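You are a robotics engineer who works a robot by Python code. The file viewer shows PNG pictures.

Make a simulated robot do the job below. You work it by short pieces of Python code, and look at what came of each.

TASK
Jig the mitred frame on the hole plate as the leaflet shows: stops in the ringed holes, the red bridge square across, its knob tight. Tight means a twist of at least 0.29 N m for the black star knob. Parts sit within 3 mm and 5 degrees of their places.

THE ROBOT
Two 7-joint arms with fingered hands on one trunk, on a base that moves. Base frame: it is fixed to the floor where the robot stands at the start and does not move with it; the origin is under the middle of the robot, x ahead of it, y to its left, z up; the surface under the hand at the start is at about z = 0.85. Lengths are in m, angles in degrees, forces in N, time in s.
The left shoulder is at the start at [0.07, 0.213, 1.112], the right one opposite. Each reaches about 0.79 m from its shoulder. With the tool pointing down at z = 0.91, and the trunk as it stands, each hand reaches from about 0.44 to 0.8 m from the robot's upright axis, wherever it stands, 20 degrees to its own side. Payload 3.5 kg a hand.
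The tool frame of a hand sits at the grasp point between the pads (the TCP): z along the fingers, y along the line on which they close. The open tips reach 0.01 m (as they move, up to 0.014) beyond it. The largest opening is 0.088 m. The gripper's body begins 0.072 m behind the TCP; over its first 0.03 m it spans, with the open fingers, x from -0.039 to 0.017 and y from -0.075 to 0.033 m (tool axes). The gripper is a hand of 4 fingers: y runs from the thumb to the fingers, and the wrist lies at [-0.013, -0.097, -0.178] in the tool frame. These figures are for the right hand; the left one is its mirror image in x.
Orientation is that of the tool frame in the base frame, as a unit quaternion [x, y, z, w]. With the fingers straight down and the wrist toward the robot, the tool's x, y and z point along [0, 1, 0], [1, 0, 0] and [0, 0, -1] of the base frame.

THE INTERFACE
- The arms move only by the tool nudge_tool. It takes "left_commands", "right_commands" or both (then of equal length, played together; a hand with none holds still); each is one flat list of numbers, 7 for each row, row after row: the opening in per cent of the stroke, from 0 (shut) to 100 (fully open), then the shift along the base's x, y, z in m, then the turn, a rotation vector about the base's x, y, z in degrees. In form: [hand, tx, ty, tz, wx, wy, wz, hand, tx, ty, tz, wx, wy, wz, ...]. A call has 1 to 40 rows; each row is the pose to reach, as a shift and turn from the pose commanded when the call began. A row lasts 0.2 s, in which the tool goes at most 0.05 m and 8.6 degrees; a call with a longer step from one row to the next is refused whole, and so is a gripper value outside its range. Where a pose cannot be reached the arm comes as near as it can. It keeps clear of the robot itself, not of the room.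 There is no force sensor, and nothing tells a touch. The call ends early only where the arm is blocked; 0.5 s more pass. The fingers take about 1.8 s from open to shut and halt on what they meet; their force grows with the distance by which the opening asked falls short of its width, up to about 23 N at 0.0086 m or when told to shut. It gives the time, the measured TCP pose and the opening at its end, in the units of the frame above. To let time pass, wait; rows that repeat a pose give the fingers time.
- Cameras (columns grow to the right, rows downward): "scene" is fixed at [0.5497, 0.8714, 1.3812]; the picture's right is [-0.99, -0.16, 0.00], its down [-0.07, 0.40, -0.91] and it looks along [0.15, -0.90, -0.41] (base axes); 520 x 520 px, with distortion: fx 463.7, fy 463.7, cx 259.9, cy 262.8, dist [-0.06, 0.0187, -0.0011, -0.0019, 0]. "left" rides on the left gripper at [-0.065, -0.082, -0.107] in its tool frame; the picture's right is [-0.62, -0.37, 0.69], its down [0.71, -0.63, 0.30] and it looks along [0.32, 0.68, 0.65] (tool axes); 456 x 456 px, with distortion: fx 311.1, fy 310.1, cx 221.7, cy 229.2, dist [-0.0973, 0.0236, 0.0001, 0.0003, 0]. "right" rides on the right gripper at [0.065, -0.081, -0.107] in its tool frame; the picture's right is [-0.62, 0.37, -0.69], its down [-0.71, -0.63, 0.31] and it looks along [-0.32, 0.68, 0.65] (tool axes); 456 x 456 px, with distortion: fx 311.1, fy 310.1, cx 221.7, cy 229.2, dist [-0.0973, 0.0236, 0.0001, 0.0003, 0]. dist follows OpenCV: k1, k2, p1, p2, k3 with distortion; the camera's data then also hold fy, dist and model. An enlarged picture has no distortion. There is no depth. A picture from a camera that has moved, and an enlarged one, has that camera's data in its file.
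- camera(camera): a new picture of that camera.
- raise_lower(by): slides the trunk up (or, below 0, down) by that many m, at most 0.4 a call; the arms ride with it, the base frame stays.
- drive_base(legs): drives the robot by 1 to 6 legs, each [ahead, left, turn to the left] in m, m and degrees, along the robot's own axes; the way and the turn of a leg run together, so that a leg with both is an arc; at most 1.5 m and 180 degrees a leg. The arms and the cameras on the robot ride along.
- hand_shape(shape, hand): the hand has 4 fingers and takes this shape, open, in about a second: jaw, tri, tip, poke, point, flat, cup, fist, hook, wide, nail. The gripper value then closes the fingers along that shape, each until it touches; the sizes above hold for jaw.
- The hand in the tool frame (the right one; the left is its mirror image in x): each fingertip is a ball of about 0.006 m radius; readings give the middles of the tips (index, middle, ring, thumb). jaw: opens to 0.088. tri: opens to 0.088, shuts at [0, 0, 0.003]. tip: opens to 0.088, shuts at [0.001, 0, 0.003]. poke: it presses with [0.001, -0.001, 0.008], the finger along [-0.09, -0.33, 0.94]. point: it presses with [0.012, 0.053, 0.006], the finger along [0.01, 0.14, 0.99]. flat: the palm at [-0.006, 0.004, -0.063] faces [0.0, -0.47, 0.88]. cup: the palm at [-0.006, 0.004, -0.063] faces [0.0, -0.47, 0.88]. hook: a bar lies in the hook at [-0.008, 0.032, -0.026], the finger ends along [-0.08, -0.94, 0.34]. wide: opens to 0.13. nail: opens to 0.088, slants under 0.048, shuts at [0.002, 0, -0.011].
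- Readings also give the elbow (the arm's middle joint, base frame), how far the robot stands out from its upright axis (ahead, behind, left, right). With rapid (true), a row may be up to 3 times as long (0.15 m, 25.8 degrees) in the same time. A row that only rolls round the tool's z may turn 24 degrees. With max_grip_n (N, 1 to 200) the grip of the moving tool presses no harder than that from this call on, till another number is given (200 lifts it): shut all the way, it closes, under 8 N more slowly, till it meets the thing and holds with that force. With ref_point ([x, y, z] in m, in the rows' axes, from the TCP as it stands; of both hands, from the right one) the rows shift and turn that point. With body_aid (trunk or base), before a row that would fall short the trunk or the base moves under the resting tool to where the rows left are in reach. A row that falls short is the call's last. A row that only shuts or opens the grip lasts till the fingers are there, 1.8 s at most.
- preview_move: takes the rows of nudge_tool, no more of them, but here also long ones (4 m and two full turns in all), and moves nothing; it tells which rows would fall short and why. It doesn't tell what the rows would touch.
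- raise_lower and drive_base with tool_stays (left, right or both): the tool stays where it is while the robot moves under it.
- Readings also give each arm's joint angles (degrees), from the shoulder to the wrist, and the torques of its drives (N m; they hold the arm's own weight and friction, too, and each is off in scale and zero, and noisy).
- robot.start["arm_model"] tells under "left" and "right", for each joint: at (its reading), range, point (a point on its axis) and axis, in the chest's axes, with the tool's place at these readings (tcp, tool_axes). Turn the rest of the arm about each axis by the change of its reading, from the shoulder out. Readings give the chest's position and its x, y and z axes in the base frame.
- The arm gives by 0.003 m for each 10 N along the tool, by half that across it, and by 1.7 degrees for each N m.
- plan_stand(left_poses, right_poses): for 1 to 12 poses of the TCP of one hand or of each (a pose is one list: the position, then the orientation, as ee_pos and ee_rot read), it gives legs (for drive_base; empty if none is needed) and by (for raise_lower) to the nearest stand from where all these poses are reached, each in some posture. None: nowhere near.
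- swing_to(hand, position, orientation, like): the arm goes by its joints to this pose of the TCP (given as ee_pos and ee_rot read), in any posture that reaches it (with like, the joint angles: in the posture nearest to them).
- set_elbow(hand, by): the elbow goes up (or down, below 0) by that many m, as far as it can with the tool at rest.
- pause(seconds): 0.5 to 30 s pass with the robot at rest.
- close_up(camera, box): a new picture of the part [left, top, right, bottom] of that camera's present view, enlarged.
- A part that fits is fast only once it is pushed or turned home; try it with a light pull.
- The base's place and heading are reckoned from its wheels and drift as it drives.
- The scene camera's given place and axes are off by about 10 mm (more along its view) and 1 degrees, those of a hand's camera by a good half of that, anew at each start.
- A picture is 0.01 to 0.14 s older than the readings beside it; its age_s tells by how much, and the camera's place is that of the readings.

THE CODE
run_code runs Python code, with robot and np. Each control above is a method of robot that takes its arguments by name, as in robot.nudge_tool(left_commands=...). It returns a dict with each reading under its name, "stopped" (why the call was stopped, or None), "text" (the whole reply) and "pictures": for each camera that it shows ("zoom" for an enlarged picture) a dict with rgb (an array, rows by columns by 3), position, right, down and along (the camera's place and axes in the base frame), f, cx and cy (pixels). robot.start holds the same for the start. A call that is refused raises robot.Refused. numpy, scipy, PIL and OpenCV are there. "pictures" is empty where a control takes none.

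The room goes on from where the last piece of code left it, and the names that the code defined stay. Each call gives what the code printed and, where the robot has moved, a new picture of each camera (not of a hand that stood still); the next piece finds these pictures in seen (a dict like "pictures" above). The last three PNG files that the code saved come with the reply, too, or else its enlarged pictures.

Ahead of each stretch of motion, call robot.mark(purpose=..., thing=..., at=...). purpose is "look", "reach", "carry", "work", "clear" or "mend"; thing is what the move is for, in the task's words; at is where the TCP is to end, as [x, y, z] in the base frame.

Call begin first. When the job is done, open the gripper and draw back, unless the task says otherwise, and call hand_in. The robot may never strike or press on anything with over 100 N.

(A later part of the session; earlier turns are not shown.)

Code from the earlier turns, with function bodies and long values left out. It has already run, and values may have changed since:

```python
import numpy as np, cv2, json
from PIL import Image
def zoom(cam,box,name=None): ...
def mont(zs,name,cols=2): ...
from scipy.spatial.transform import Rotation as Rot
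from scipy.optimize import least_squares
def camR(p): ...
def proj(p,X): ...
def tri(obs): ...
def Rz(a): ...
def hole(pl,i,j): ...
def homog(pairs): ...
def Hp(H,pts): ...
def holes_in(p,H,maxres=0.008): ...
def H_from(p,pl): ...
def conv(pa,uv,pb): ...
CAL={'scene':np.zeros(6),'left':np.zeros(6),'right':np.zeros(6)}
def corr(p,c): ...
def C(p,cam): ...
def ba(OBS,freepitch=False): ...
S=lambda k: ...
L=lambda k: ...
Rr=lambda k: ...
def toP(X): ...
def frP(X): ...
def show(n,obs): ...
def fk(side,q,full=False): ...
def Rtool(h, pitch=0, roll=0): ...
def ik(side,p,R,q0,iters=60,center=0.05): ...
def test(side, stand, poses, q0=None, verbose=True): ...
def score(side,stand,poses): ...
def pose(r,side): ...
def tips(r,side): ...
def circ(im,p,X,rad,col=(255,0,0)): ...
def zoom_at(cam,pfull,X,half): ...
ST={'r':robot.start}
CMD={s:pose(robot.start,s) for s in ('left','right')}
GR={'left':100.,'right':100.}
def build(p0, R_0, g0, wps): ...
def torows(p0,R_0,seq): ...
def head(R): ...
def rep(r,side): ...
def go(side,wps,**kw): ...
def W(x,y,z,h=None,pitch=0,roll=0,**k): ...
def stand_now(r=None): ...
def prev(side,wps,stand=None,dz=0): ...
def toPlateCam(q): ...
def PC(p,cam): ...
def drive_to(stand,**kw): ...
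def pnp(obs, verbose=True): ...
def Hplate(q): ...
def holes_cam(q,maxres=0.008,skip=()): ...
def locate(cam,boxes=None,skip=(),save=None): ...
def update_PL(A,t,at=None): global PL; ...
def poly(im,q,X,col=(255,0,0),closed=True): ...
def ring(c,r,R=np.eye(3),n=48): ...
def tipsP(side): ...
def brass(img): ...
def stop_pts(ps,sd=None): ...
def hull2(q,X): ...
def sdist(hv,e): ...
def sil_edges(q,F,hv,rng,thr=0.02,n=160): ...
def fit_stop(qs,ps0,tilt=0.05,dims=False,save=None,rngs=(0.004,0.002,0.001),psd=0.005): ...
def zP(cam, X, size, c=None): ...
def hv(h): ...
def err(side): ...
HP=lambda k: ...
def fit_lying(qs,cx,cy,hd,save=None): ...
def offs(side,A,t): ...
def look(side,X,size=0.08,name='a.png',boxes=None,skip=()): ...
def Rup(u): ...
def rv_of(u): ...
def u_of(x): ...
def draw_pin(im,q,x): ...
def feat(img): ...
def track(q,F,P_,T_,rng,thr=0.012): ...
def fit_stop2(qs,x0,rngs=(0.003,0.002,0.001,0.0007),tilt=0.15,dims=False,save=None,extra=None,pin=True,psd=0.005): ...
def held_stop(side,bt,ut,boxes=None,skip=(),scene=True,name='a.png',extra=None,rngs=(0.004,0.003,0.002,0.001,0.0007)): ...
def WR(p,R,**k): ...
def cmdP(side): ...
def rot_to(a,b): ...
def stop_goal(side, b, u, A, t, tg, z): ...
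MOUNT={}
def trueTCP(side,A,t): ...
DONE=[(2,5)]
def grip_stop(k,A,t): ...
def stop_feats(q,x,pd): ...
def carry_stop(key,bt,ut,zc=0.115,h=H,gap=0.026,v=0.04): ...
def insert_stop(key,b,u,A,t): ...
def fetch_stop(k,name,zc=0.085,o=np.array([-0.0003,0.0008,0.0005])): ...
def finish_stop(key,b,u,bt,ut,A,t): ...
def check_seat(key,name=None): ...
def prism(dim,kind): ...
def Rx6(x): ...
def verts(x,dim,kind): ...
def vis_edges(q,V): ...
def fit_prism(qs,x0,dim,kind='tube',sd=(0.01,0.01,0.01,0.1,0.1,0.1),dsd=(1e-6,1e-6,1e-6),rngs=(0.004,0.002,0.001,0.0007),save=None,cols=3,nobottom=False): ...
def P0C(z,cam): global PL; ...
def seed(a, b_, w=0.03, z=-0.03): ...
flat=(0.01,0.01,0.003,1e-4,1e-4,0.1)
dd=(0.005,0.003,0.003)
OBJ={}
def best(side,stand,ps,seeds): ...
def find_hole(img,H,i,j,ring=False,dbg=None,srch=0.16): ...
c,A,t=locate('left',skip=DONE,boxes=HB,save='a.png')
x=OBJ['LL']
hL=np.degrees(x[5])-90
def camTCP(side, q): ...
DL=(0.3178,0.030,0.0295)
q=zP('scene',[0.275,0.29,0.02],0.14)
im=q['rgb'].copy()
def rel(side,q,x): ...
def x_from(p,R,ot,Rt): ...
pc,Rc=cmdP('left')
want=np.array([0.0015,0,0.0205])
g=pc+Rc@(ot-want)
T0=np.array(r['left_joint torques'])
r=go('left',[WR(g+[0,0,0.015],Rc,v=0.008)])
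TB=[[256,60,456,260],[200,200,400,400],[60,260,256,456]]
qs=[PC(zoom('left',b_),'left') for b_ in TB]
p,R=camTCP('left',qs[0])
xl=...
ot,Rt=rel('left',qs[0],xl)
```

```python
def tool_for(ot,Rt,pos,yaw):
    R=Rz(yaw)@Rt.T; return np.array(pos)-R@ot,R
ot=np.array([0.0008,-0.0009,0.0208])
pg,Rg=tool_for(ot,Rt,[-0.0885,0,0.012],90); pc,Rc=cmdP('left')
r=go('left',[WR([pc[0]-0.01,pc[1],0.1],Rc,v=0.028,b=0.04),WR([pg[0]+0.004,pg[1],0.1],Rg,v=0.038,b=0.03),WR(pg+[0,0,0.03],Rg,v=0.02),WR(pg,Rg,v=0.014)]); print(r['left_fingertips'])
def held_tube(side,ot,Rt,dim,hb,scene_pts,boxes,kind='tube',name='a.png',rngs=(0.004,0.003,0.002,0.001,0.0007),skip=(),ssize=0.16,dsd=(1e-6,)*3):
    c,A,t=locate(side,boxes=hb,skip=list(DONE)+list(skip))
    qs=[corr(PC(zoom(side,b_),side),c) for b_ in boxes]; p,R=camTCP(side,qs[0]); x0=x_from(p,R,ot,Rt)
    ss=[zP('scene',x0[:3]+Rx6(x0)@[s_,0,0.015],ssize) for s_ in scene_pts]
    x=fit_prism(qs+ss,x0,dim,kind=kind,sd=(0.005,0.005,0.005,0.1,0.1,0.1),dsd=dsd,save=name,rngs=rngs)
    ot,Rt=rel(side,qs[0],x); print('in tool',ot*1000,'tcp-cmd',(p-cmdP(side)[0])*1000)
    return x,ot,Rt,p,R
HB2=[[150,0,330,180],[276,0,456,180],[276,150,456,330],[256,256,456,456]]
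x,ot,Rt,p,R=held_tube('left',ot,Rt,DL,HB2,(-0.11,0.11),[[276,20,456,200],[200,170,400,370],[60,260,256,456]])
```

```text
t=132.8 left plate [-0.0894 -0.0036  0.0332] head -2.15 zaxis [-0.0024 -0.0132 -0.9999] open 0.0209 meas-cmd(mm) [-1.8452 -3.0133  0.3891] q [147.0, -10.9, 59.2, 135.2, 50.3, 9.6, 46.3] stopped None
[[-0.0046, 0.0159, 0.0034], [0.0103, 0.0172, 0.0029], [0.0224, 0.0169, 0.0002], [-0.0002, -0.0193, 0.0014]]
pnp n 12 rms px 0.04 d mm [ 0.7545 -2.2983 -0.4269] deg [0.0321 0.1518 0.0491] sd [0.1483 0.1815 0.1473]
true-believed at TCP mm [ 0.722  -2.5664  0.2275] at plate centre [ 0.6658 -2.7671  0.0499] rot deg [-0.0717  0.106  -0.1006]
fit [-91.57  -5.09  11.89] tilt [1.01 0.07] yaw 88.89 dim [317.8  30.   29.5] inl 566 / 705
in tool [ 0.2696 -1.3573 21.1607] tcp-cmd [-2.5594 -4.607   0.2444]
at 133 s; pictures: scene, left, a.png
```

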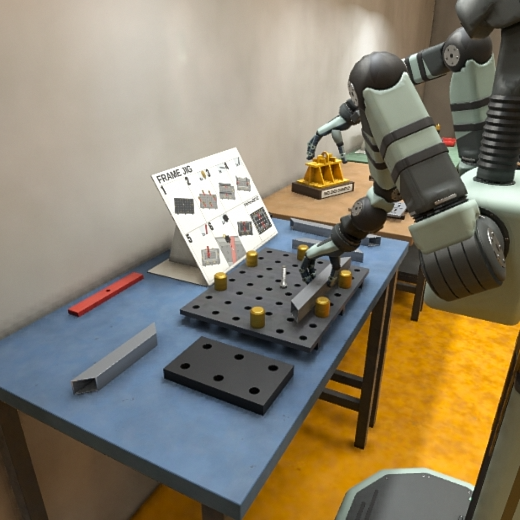

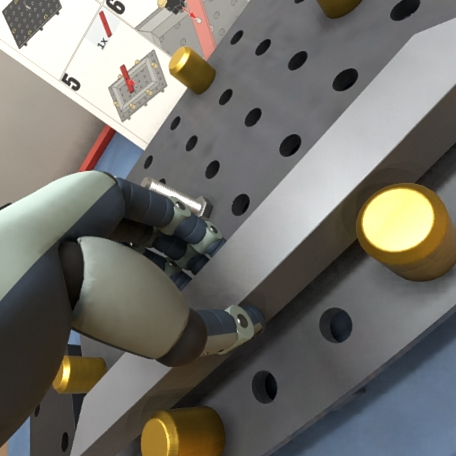

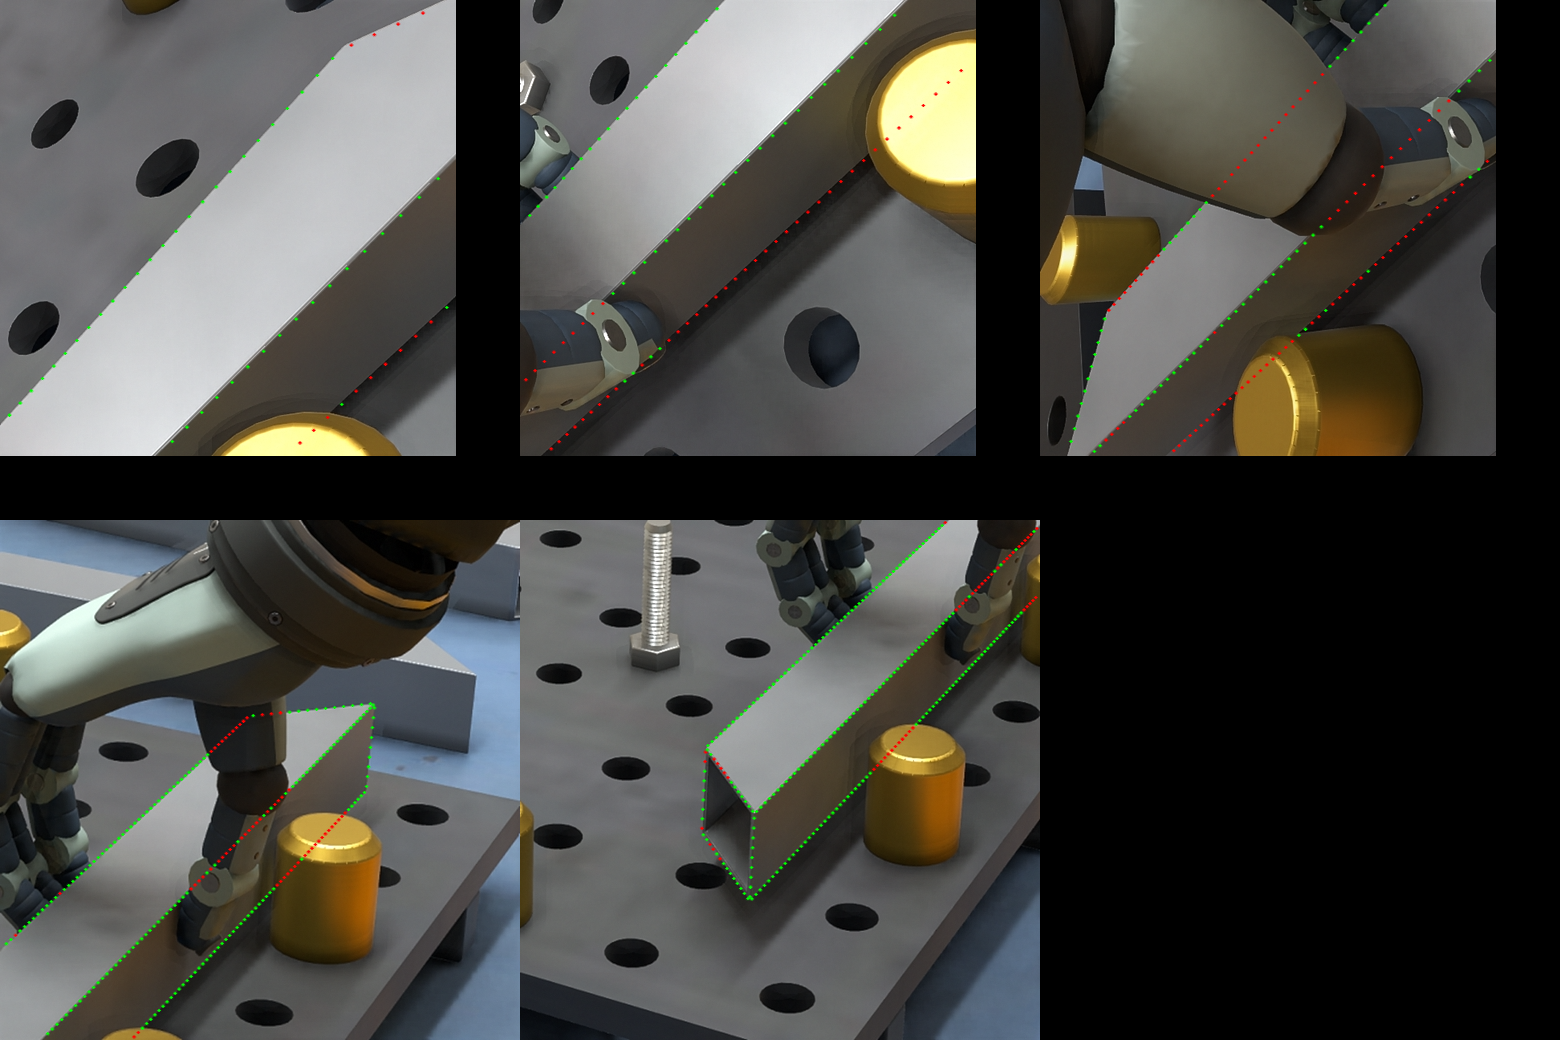

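```python
def goal(side,x,p,R,pos,yaw):
    pc,Rc=cmdP(side); D=Rz(yaw)@Rx6(x).T; pn=np.array(pos)+D@(p-x[:3])
    return pc+(pn-p),D@Rc
pn,Rn=goal('left',x,p,R,[-0.094,0,0.002],90)
r=go('left',[WR(pn,Rn,v=0.005)])
LTB=[[276,20,456,200],[200,170,400,370],[60,260,256,456]]
x,ot,Rt,p,R=held_tube('left',ot,Rt,DL,HB2,(-0.11,0.11),LTB,rngs=(0.002,0.001,0.0007),dsd=(0.002,0.001,0.001))
```

```text
t=134.6 left plate [-0.092   0.0046  0.0238] head -1.01 zaxis [-0.0008 -0.0316 -0.9995] open 0.0209 meas-cmd(mm) [-1.9122 -0.39    0.8834] q [145.8, -11.2, 57.8, 136.8, 50.1, 12.5, 49.0] stopped None
pnp n 14 rms px 0.05 d mm [ 2.2298 -1.7715 -1.1091] deg [0.003  0.0655 0.0056] sd [0.1194 0.1502 0.1289]
true-believed at TCP mm [-0.5674 -3.1124 -0.3013] at plate centre [-0.5908 -3.166  -0.373 ] rot deg [-0.0383  0.0465 -0.0265]
fit [-94.13   2.64   4.35] tilt [-0.33 -0.44] yaw 89.96 dim [316.11  29.71  28.97] inl 465 / 675
in tool [ 1.1189 -1.6909 20.0293] tcp-cmd [-2.3535 -2.8102  1.4857]
at 135 s; pictures: scene, left, a.png
```

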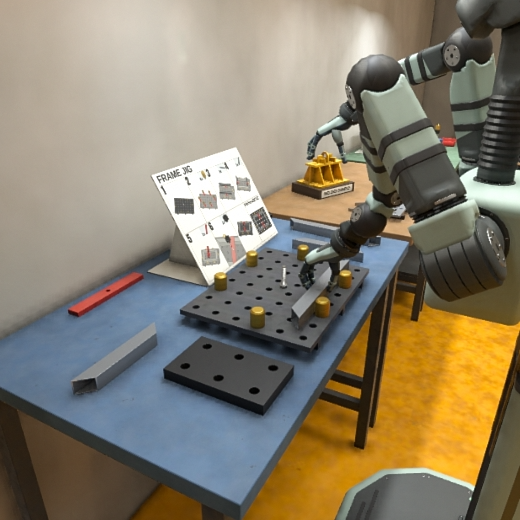

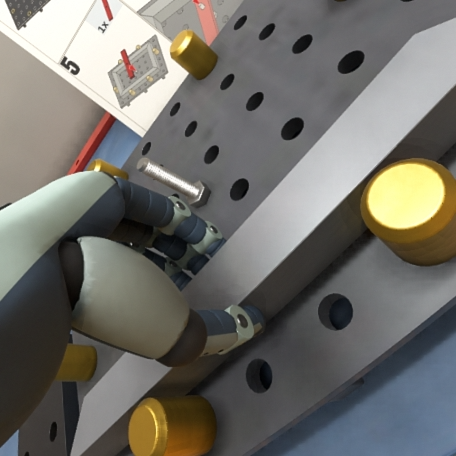

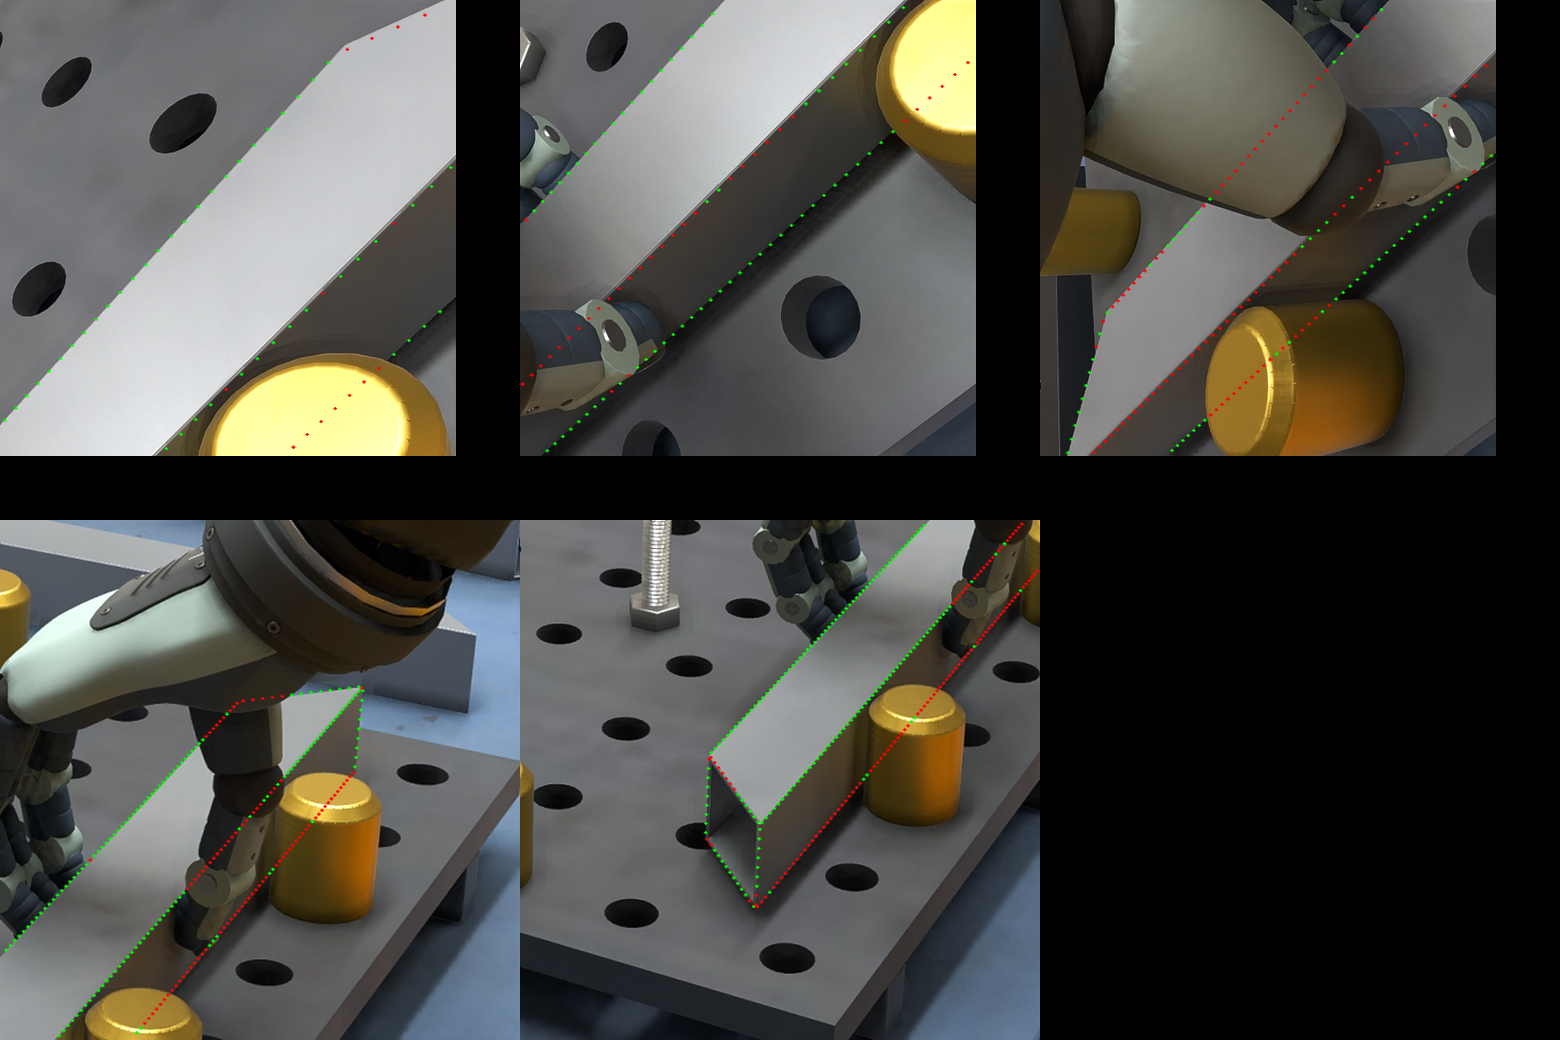

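```python
c,A,t=locate('left',boxes=HB2,skip=DONE)
E4=[corr(PC(zoom('left',b_),'left'),c) for b_ in [[386,0,456,70],[55,386,125,456]]]+[zP('scene',[-0.095,0.148,0.018],0.06),zP('scene',[-0.095,-0.142,0.018],0.06)]
ims=[]
for q in E4:
    im=q['rgb'].copy(); V=verts(x,x[6:],'tube')
    for v in V: cv2.circle(im,tuple(np.round(proj(q,v)[0]*16).astype(int)),40,(255,0,0),-1,cv2.LINE_AA,4)
    ims.append(im)
mont(ims,'a.png')
```

```text
pnp n 14 rms px 0.05 d mm [ 2.2327 -1.774  -1.1117] deg [0.0022 0.0644 0.0056] sd [0.1194 0.1501 0.1289]
true-believed at TCP mm [-0.5692 -3.1137 -0.2993] at plate centre [-0.5924 -3.1655 -0.3707] rot deg [-0.0373  0.0463 -0.0256]
at 135 s; pictures: a.png
```

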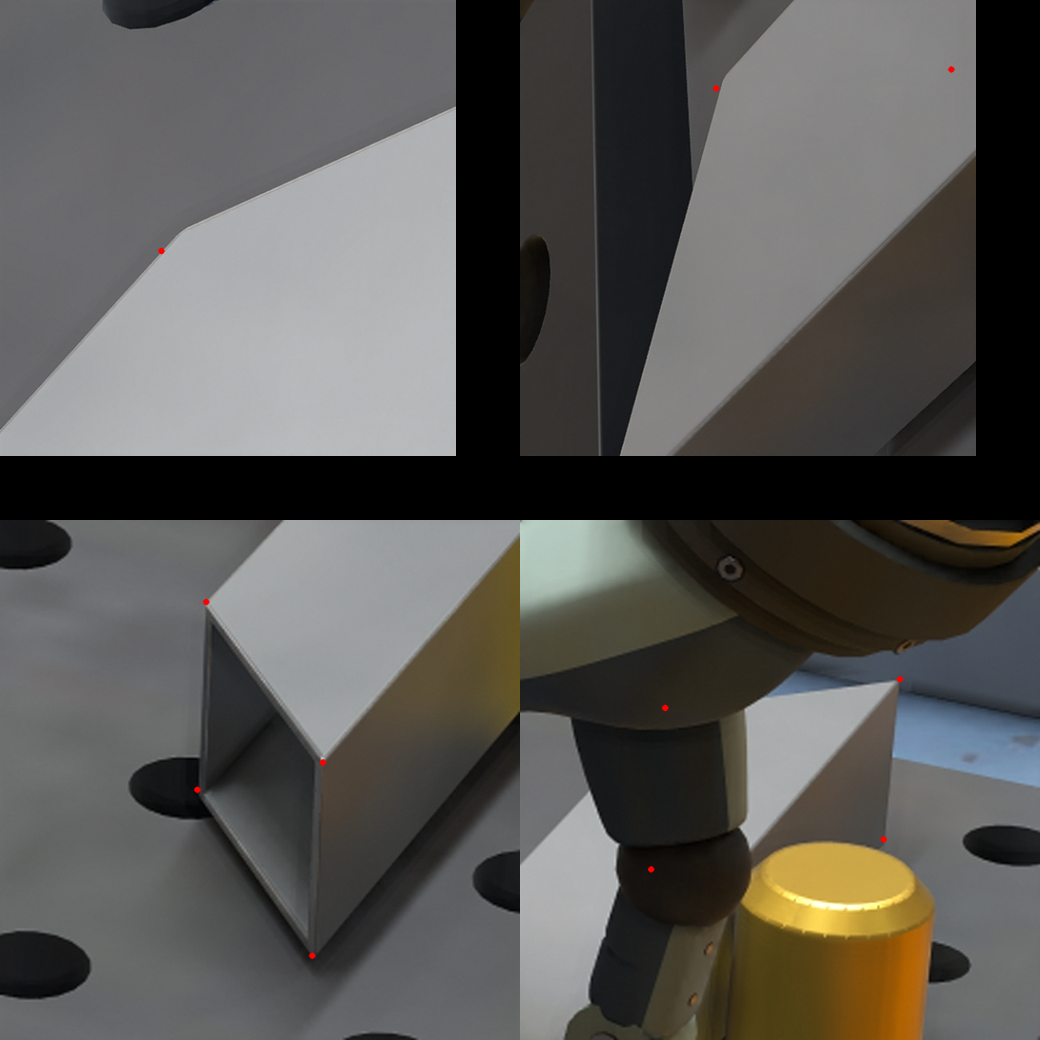

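```python
import inspect
def fit_prism(qs,x0,dim,kind='tube',sd=(0.01,0.01,0.01,0.1,0.1,0.1),dsd=(1e-6,1e-6,1e-6),rngs=(0.004,0.002,0.001,0.0007),save=None,cols=3,nobottom=False,verbose=True):
    x0=np.r_[x0[:6],dim]; x=x0.copy(); Fs=[feat(q['rgb']) for q in qs]
    for rg in rngs:
        D=[]; V=verts(x,x[6:],kind)
        for q,F in zip(qs,Fs):
            I=[];Jx=[];U=[];Wt=[]
            for a,b_ in vis_edges(q,V):
                if nobottom and a<4 and b_<4: continue
                ln=np.linalg.norm(V[a]-V[b_]); n=int(ln/0.003) if ln>0.06 else int(max(8,ln/0.001))
                for u_ in np.linspace(0.0015/ln,1-0.0015/ln,n): I.append(a);Jx.append(b_);U.append(u_);Wt.append(0.5 if b_<4 else 1)
            I,Jx,U,Wt=np.array(I),np.array(Jx),np.array(U)[:,None],np.array(Wt)
            P_=V[I]*(1-U)+V[Jx]*U; dep=(P_-q['position'])@q['along']; uv=proj(q,P_)
            m=(dep>0.03)&(uv.min(1)>2)&(uv[:,0]<F.shape[1]-3)&(uv[:,1]<F.shape[0]-3)
            if m.sum()<3: continue
            I,Jx,U,P_,dep,Wt=I[m],Jx[m],U[m],P_[m],dep[m],Wt[m]; T_=V[Jx]-V[I]; T_/=np.linalg.norm(T_,axis=1)[:,None]
            k=q['f']/np.median(dep); E,n,ok=track(q,F,P_,T_,max(2,rg*k),thr=0.008); D.append((q,I,Jx,U,E,n,ok,np.maximum(0.35,q['f']/dep*0.0002)/Wt))
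        def f(y):
            V=verts(y,y[6:],kind)
            return np.concatenate([(((proj(q,V[I]*(1-U)+V[Jx]*U)-E)*n).sum(1)/sg)[ok] for q,I,Jx,U,E,n,ok,sg in D]+[(y-x0)/np.r_[sd,dsd]*3])
        s=least_squares(f,x,x_scale=[.001]*3+[.01]*3+[.001]*3,loss=lambda z,nn=9,c=max(1,rg/0.0007)**2:np.array([np.r_[c*np.log1p(z[:-nn]/c),z[-nn:]],np.r_[1/(1+z[:-nn]/c),np.ones(nn)],np.r_[-1/c/(1+z[:-nn]/c)**2,np.zeros(nn)]])); x=s.x
    if save:
        ims=[];V=verts(x,x[6:],kind)
        for q,I,Jx,U,E,n,ok,sg in D:
            im=q['rgb'].copy(); uv=proj(q,V[I]*(1-U)+V[Jx]*U); d=np.abs(((uv-E)*n).sum(1))/sg
            for j,e in enumerate(uv): cv2.circle(im,tuple(np.round(e*16).astype(int)),16,(0,255,0) if (ok[j] and d[j]<2) else (255,0,0),-1,cv2.LINE_AA,4)
            ims.append(im)
        mont(ims,save,min(cols,len(ims)))
    if verbose: print('fit',np.round(x[:3]*1000,2),'tilt',np.round(np.degrees(x[3:5]),2),'yaw',round(np.degrees(x[5]),2),'dim',np.round(x[6:]*1000,2),'inl',int((np.abs(s.fun)<2).sum()),'/',len(s.fun))
    return x
qq=E4+[corr(PC(zoom('left',[200,170,400,370]),'left'),c),zP('scene',[-0.095,0.03,0.018],0.12)]
x1=fit_prism(qq,[-0.094,0.001,0.003,0,0,np.pi/2],(0.318,0.03,0.03),sd=(0.005,0.005,0.005,0.1,0.1,0.1),dsd=(0.003,0.001,0.001),save='a.png',rngs=(0.003,0.002,0.0015,0.001,0.0007))
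```

```text
fit [-93.79   1.16   3.16] tilt [-0.08  0.05] yaw 90.12 dim [319.09  29.82  29.23] inl 748 / 792
at 135 s; pictures: a.png
```

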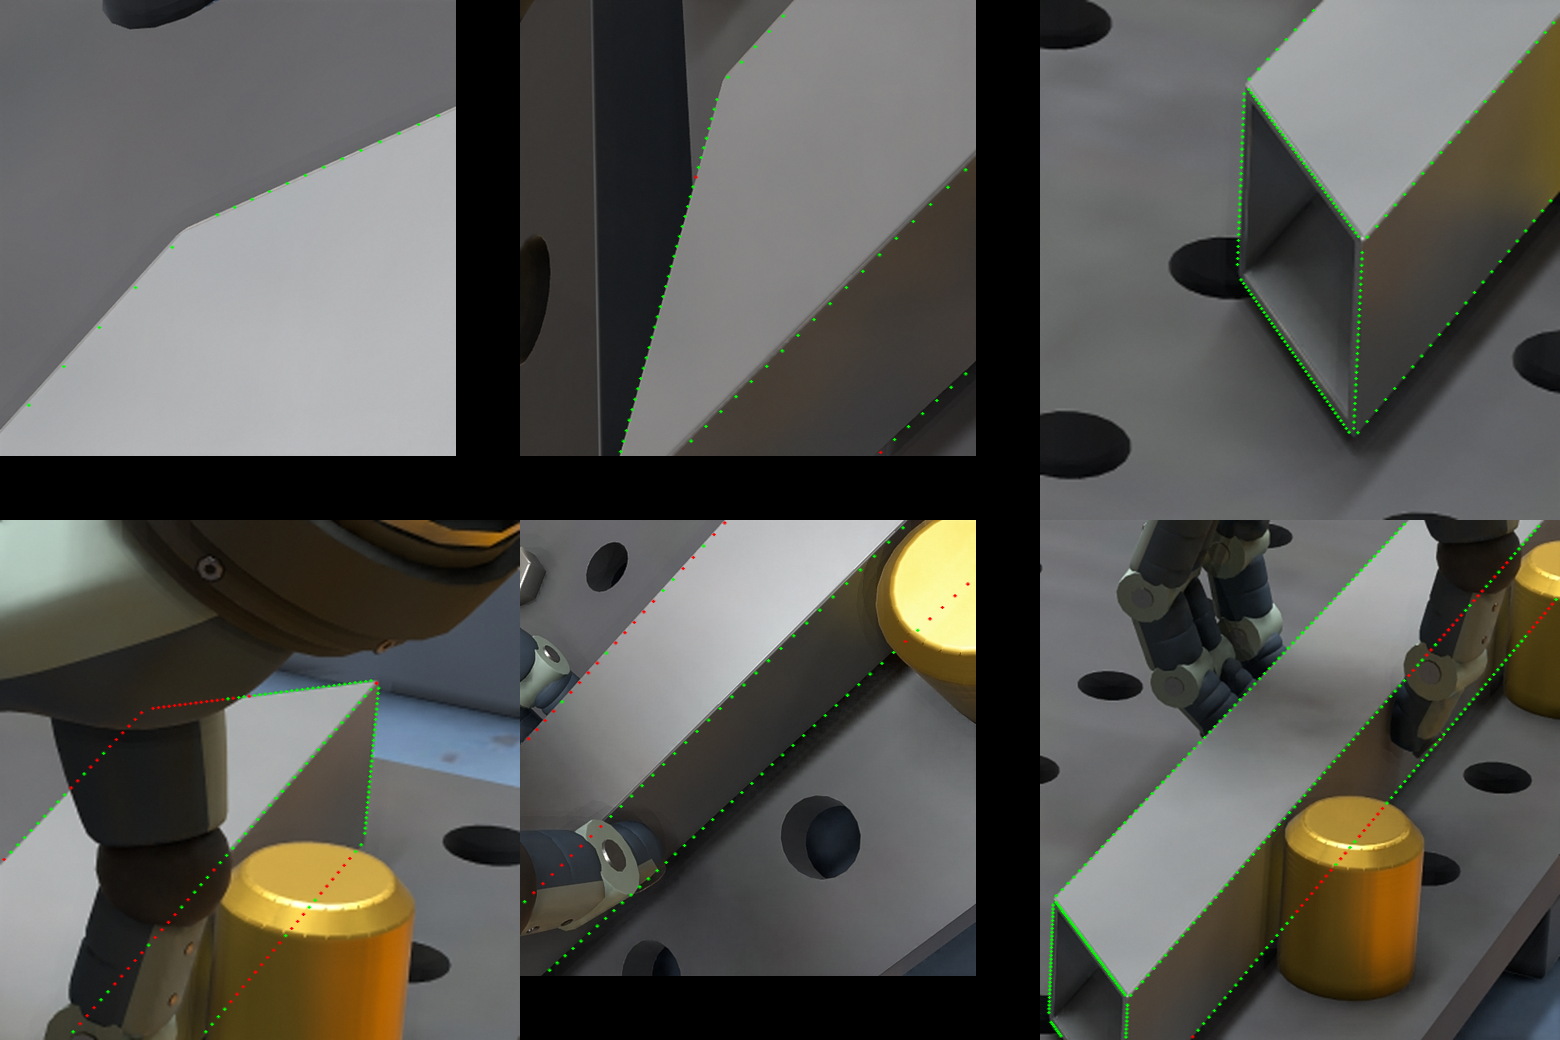

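```python
DL=(0.319,0.0298,0.0294); DS=(0.219,0.0298,0.0294)
def meas_tube(side,x0,dim,hb,boxes,spts,name='a.png',rngs=(0.003,0.002,0.0015,0.001,0.0007),skip=(),sd=(0.005,0.005,0.005,0.1,0.1,0.1),dsd=(1e-6,)*3,kind='tube'):
    c,A,t=locate(side,boxes=hb,skip=list(DONE)+list(skip)); x0=np.array(x0,float)
    qs=[corr(PC(zoom(side,b_),side),c) for b_ in boxes]; p,R=camTCP(side,qs[0])
    ss=[zP('scene',x0[:3]+Rx6(x0)@[s_,0,0.015],sz) for s_,sz in spts]
    x=fit_prism(qs+ss,x0,dim,kind=kind,sd=sd,dsd=dsd,save=name,rngs=rngs)
    print('in tool',rel(side,qs[0],x)[0]*1000,'tcp-cmd',(p-cmdP(side)[0])*1000); return x,p,R
p,R=camTCP('left',E4[0])
pn,Rn=goal('left',x1,p,R,[-0.0953,0,0.001],90); p2,_=goal('left',x1,p,R,[-0.0956,0,-0.0012],90)
r=go('left',[WR(pn,Rn,n=1),WR(p2,Rn,n=1)])
EB=[[386,0,456,70],[55,386,125,456],[200,170,400,370]]
x,p,R=meas_tube('left',[-0.095,0,0,0,0,np.pi/2],DL,HB2,EB,[(0.145,0.06),(-0.145,0.06),(0.03,0.12)])
```

```text
t=135.4 left plate [-0.0943  0.003   0.0208] head -1.00 zaxis [ 0.002  -0.0312 -0.9995] open 0.0210 meas-cmd(mm) [-2.4155 -0.7287  2.2435] q [145.5, -12.2, 57.9, 136.9, 50.4, 13.1, 50.1] stopped None
pnp n 13 rms px 0.04 d mm [ 0.4498 -0.999  -1.2512] deg [-0.0403  0.0902  0.077 ] sd [0.1181 0.1537 0.134 ]
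true-believed at TCP mm [-0.5686 -1.4236  0.7063] at plate centre [-0.6112 -1.5057  0.529 ] rot deg [ 0.0116  0.1127 -0.0534]
fit [-95.14  -0.49   0.23] tilt [ 0.06 -0.03] yaw 90.06 dim [319.   29.8  29.4] inl 728 / 772
in tool [-0.4591 -1.2191 21.1989] tcp-cmd [-2.0127 -3.1192  2.8477]
at 135 s; pictures: scene, left, a.png
```

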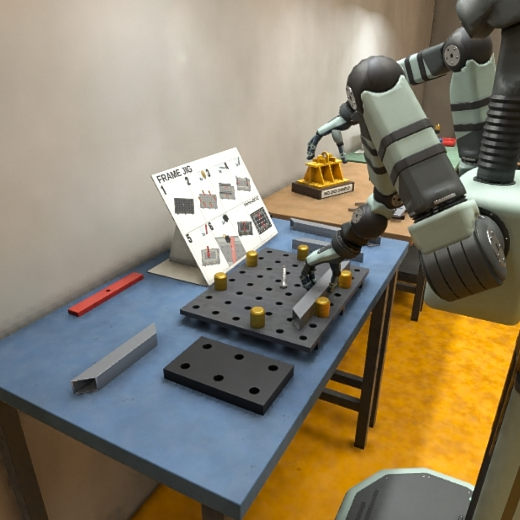

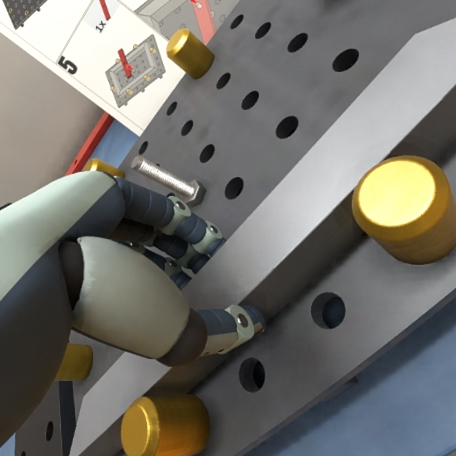

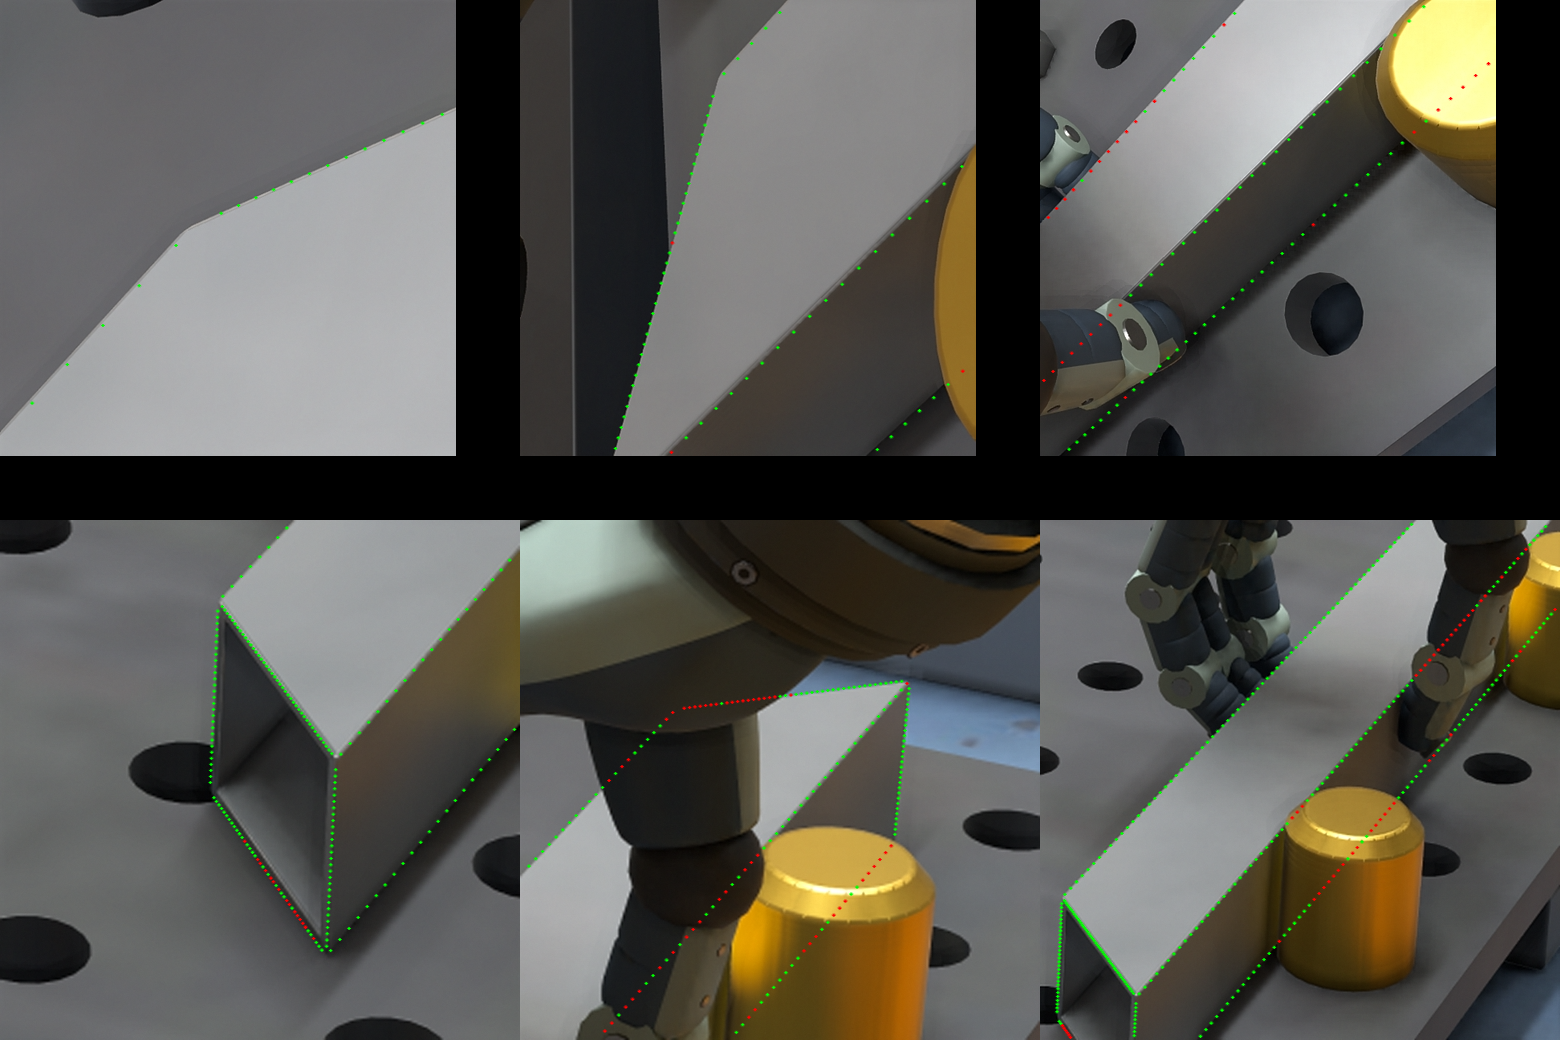

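```python
pc,Rc=cmdP('left')
r=go('left',[WR(pc+[0,0.0007,0.0004],Rc,n=1)])
x,p,R=meas_tube('left',x[:6],DL,HB2,EB,[(0.145,0.06),(-0.145,0.06),(0.03,0.12)],name=None,rngs=(0.0015,0.001,0.0007))
```

```text
t=135.6 left plate [-0.0943  0.003   0.021 ] head -1.16 zaxis [ 0.0003 -0.03   -0.9995] open 0.0209 meas-cmd(mm) [-2.4155 -1.4287  2.0435] q [145.5, -12.1, 57.9, 136.9, 50.3, 13.0, 49.9] stopped None
pnp n 13 rms px 0.04 d mm [ 0.884  -0.5584 -1.1385] deg [ 0.0536  0.0175 -0.0047] sd [0.1178 0.153  0.1343]
true-believed at TCP mm [-0.6922 -1.4292  0.3587] at plate centre [-0.6896 -1.5069  0.4078] rot deg [-0.0347 -0.0229 -0.0383]
fit [-95.2   -0.48   0.24] tilt [ 0.06 -0.02] yaw 90.07 dim [319.   29.8  29.4] inl 747 / 784
in tool [-0.4814 -1.173  21.0551] tcp-cmd [-2.1421 -3.7856  2.3173]
at 136 s; pictures: scene, 602_zoom.png, 604_zoom.png, 606_zoom.png
```

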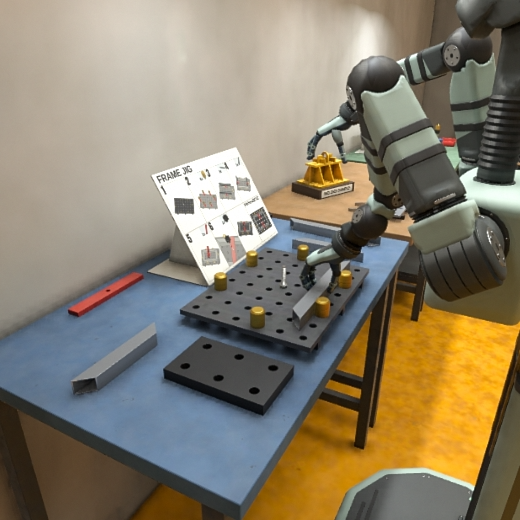

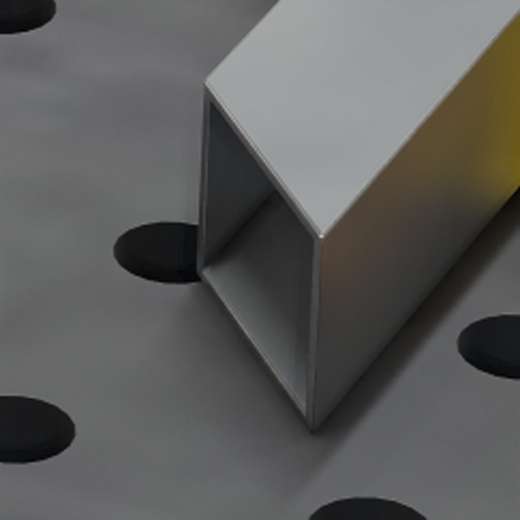

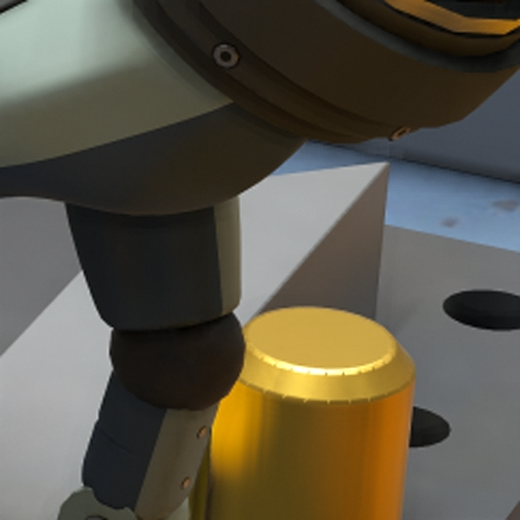

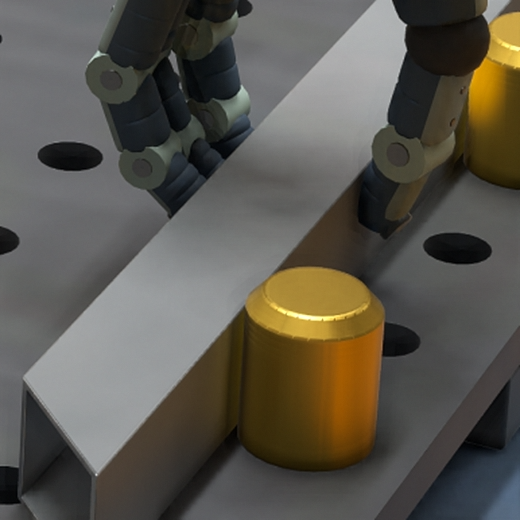

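```python
pc,Rc=cmdP('left')
r=go('left',[WR(pc+[0,0.0007,0.0006],Rc,n=1)])
x,p,R=meas_tube('left',x[:6],DL,HB2,EB,[(0.145,0.06),(-0.145,0.06),(0.03,0.12)],name='a.png',rngs=(0.0015,0.001,0.0007))
```

```text
t=136.0 left plate [-0.0931  0.0027  0.0207] head -1.16 zaxis [ 0.0003 -0.03   -0.9995] open 0.0209 meas-cmd(mm) [-1.2443 -2.4727  1.1435] q [145.6, -12.0, 57.9, 137.1, 50.3, 13.1, 49.9] stopped None
pnp n 13 rms px 0.04 d mm [ 0.98   -1.5131 -1.1232] deg [-0.0476  0.0359 -0.0127] sd [0.1179 0.1529 0.135 ]
true-believed at TCP mm [-0.3257 -2.0198  0.5133] at plate centre [-0.3351 -1.9732  0.4377] rot deg [-0.0126  0.0521  0.029 ]
fit [-95.62  -0.05   0.22] tilt [ 0.06 -0.05] yaw 90.13 dim [319.   29.8  29.4] inl 733 / 773
in tool [-0.7158 -1.1387 21.1688] tcp-cmd [-2.5429 -3.8246  1.8024]
at 136 s; pictures: scene, a.png
```

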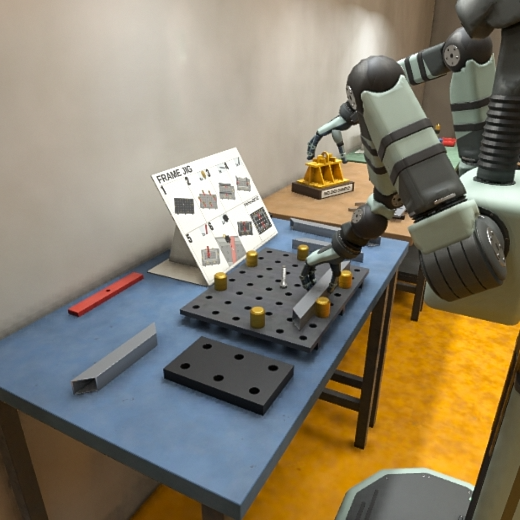

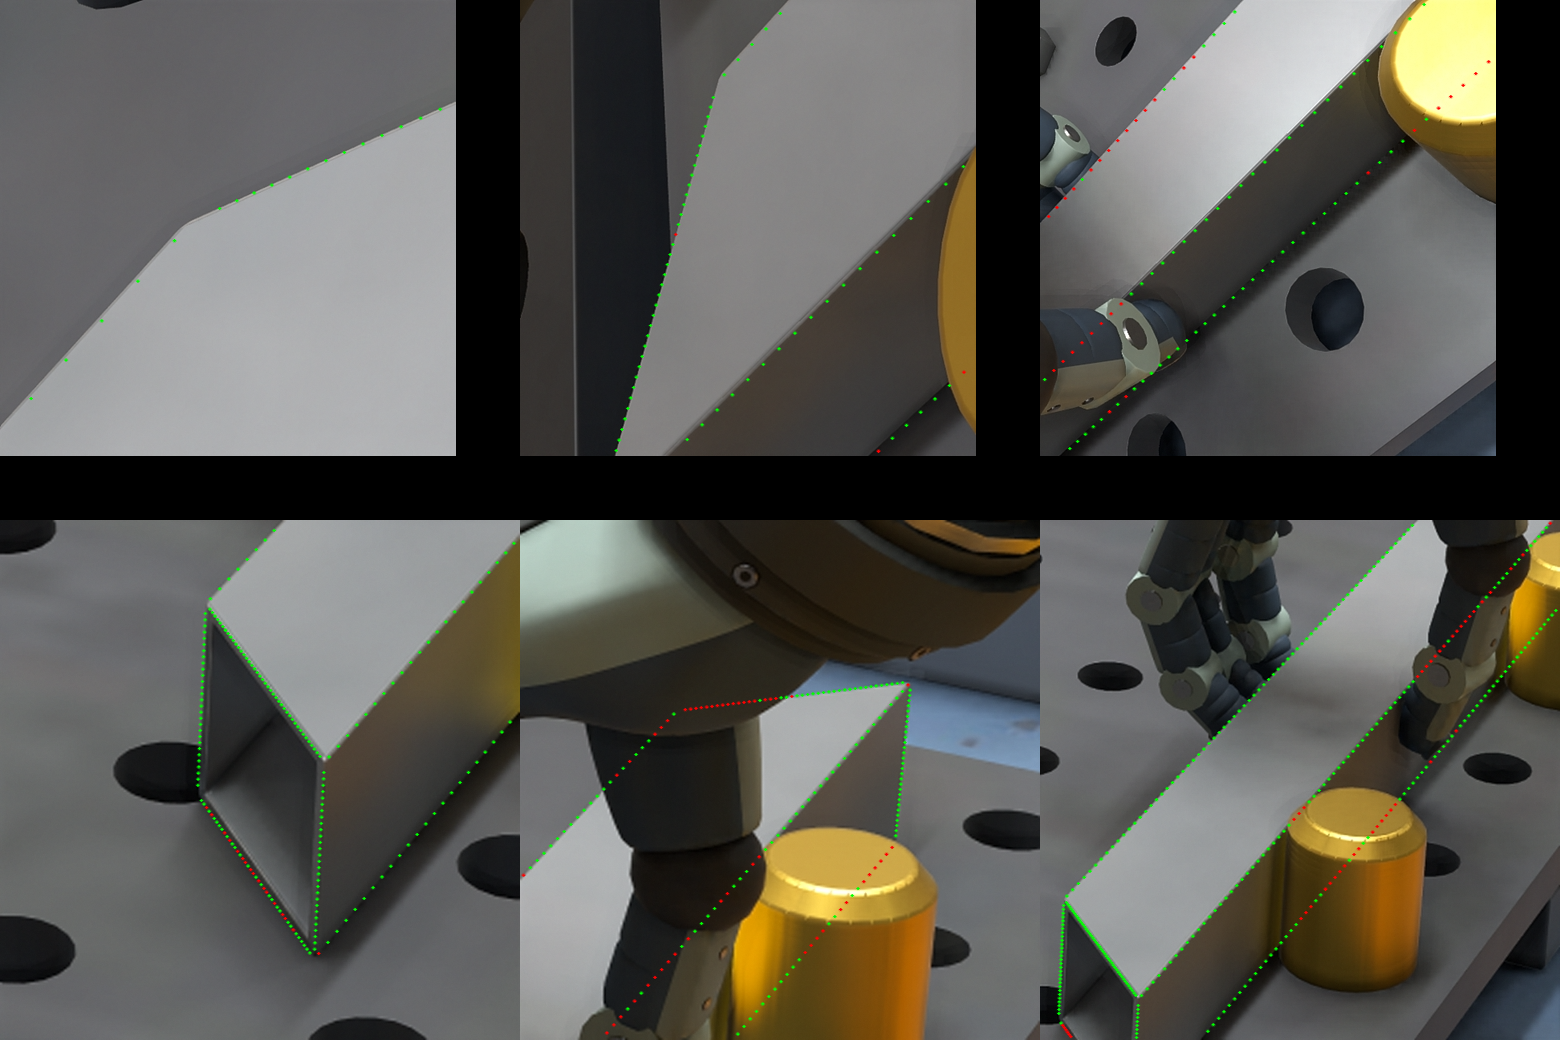

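```python
OBJ['near']=x.copy()
print('left, short tube to left slot')
o=prev('left',[W(-0.09,0.0,0.09,0),W(0.152,0.365,0.14,0),W(0.152,0.365,-0.012,0),W(0.152,0.365,0.1,0),W(0.08,0.25,0.1,45),W(0.006,0.1445,0.1,90),W(0.006,0.1445,0.02,90)])
test('left',(*stand_now(),1.111),[('hover',(0.152,0.365,0.1,0)),('mid',(0.08,0.25,0.1,45)),('place',(0.006,0.1445,0.02,90))],q0=np.array([130,20,0,80,0,-20,0.]))
CMD['right']=pose(ST['r'],'right'); print(cmdP('right')[0])
o=prev('right',[W(0.042,-0.449,0.08,-94.6),W(0.042,-0.449,-0.012,-94.6),W(0.042,-0.449,0.09,-94.6),W(0.0,-0.25,0.11,-45),W(0.085,0,0.11,0),W(0.0945,0,0.02,0),W(0.0945,0,0.11,0),W(0.0,-0.3135,0.08,-90),W(0.0,-0.3135,-0.012,-90),W(0.0,-0.3135,0.11,-90),W(0.0,-0.22,0.11,0),W(-0.002,-0.1445,0.11,90),W(-0.002,-0.1445,0.02,90)])
qs=[PC(zoom('right',b_),'right') for b_ in [[0,240,216,456],[120,200,280,360]]]
xs=fit_prism(qs,OBJ['RL'][:6],DL,sd=flat,save='a.png'); xs=fit_prism(qs,OBJ['RS'][:6],DS,sd=flat)
```

```text
left, short tube to left slot
every row is in reach
left fingertips at the last pose, as now bent (base frame): [[0.695, 0.058, 0.902], [0.682, 0.063, 0.902], [0.669, 0.067, 0.905], [0.679, 0.025, 0.903]]
hover      err   0.0  0.0 margin  27.2 [143  20 -11  87  -5 -18 -20] elbow [0.26 0.32 0.2 ]
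mid        err   0.0  0.0 margin  20.8 [149   2  15 108  40 -14  35] elbow [0.24 0.22 0.24]
place      err   0.0  0.0 margin   9.7 [132 -13  34  98  66 -38  84] elbow [0.29 0.13 0.17]
[ 0.0227 -0.3097  0.2418]
every row is in reach
right fingertips at the last pose, as now bent (base frame): [[0.598, -0.177, 0.902], [0.611, -0.181, 0.901], [0.625, -0.185, 0.904], [0.571, -0.273, 0.903]]
fit [  41.33 -446.64  -30.49] tilt [-0.  0.] yaw 175.41 dim [319.   29.8  29.4] inl 445 / 453
fit [   1.82 -310.42  -31.6 ] tilt [-0. -0.] yaw 0.04 dim [219.   29.8  29.4] inl 209 / 222
at 136 s; pictures: scene, a.png
```

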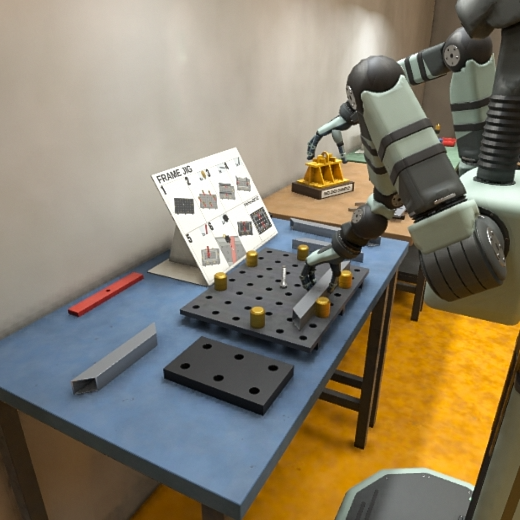

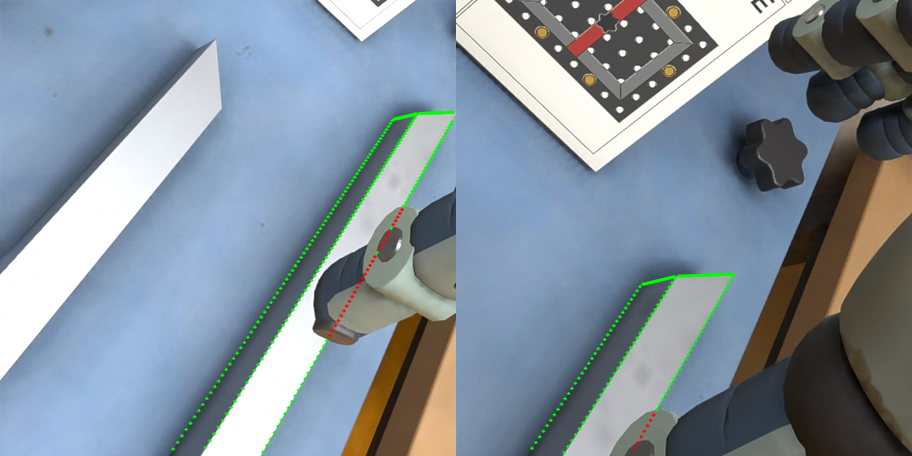

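```python
def go2(wl,wr,**kw):
    sl=build(*CMD['left'],GR['left'],wl); sr=build(*CMD['right'],GR['right'],wr); n=max(len(sl),len(sr)); assert n<=40
    sl+=[sl[-1]]*(n-len(sl)); sr+=[sr[-1]]*(n-len(sr))
    r=robot.nudge_tool(left_commands=torows(*CMD['left'],sl),right_commands=torows(*CMD['right'],sr),**kw); ST['r']=r
    for sd,s_ in (('left',sl),('right',sr)):
        GR[sd]=s_[-1][2]; CMD[sd]=pose(r,sd) if r['stopped'] else (s_[-1][0],s_[-1][1]); rep(r,sd)
    if r['stopped']: print(r['text']); raise RuntimeError('stopped')
    return r
pc,Rc=cmdP('left')
robot.mark(purpose='clear',thing='near long tube',at=frP([0.152,0.365,0.14]).tolist())
go('left',[dict(g=60,n=1)])
robot.mark(purpose='reach',thing='long tube on the right',at=frP([xs[0]*0+0.0413,-0.4466,-0.011]).tolist())
r=go2([WR(pc+[0,0,0.08],Rc,v=0.025,b=0.03),W(0.152,0.365,0.14,0)],[W(0.0413,-0.4466,0.09,-94.6,g=65,b=0.04),W(0.0413,-0.4466,0.025,-94.6,v=0.025)])
xn=fit_prism([zP('scene',[-0.095,0.145,0.015],0.06),zP('scene',[-0.095,-0.145,0.015],0.06),zP('scene',[-0.095,0,0.015],0.2)],OBJ['near'][:6],DL,sd=(0.003,0.003,1e-5,1e-4,1e-4,0.02),rngs=(0.002,0.001,0.0007))
```

```text
t=137.6 left plate [-0.0944  0.0039  0.0198] head -1.01 zaxis [-0.0041 -0.0293 -0.9996] open 0.0520 meas-cmd(mm) [-2.4815 -1.3068  0.2435] q [145.4, -12.0, 57.7, 137.2, 50.2, 13.2, 49.9] stopped None
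t=142.0 left plate [0.1475 0.3671 0.1409] head 0.07 zaxis [ 0.0023  0.0032 -1.    ] open 0.0517 meas-cmd(mm) [-4.5116  2.1192  0.8966] q [144.9, 40.7, 23.9, 84.5, 36.7, -17.5, -45.3] stopped None
t=142.0 right plate [ 0.0391 -0.4453  0.0252] head -94.44 zaxis [-0.0017 -0.0022 -1.    ] open 0.0574 meas-cmd(mm) [-2.2416  1.3457  0.1966] q [128.8, -6.4, -28.3, 96.7, 12.8, -30.2, 74.5] stopped None
fit [-95.69   0.15   0.22] tilt [ 0.06 -0.05] yaw 90.1 dim [319.   29.8  29.4] inl 782 / 796
at 142 s; pictures: scene, right, left, 631_zoom.png, 633_zoom.png, 635_zoom.png
```

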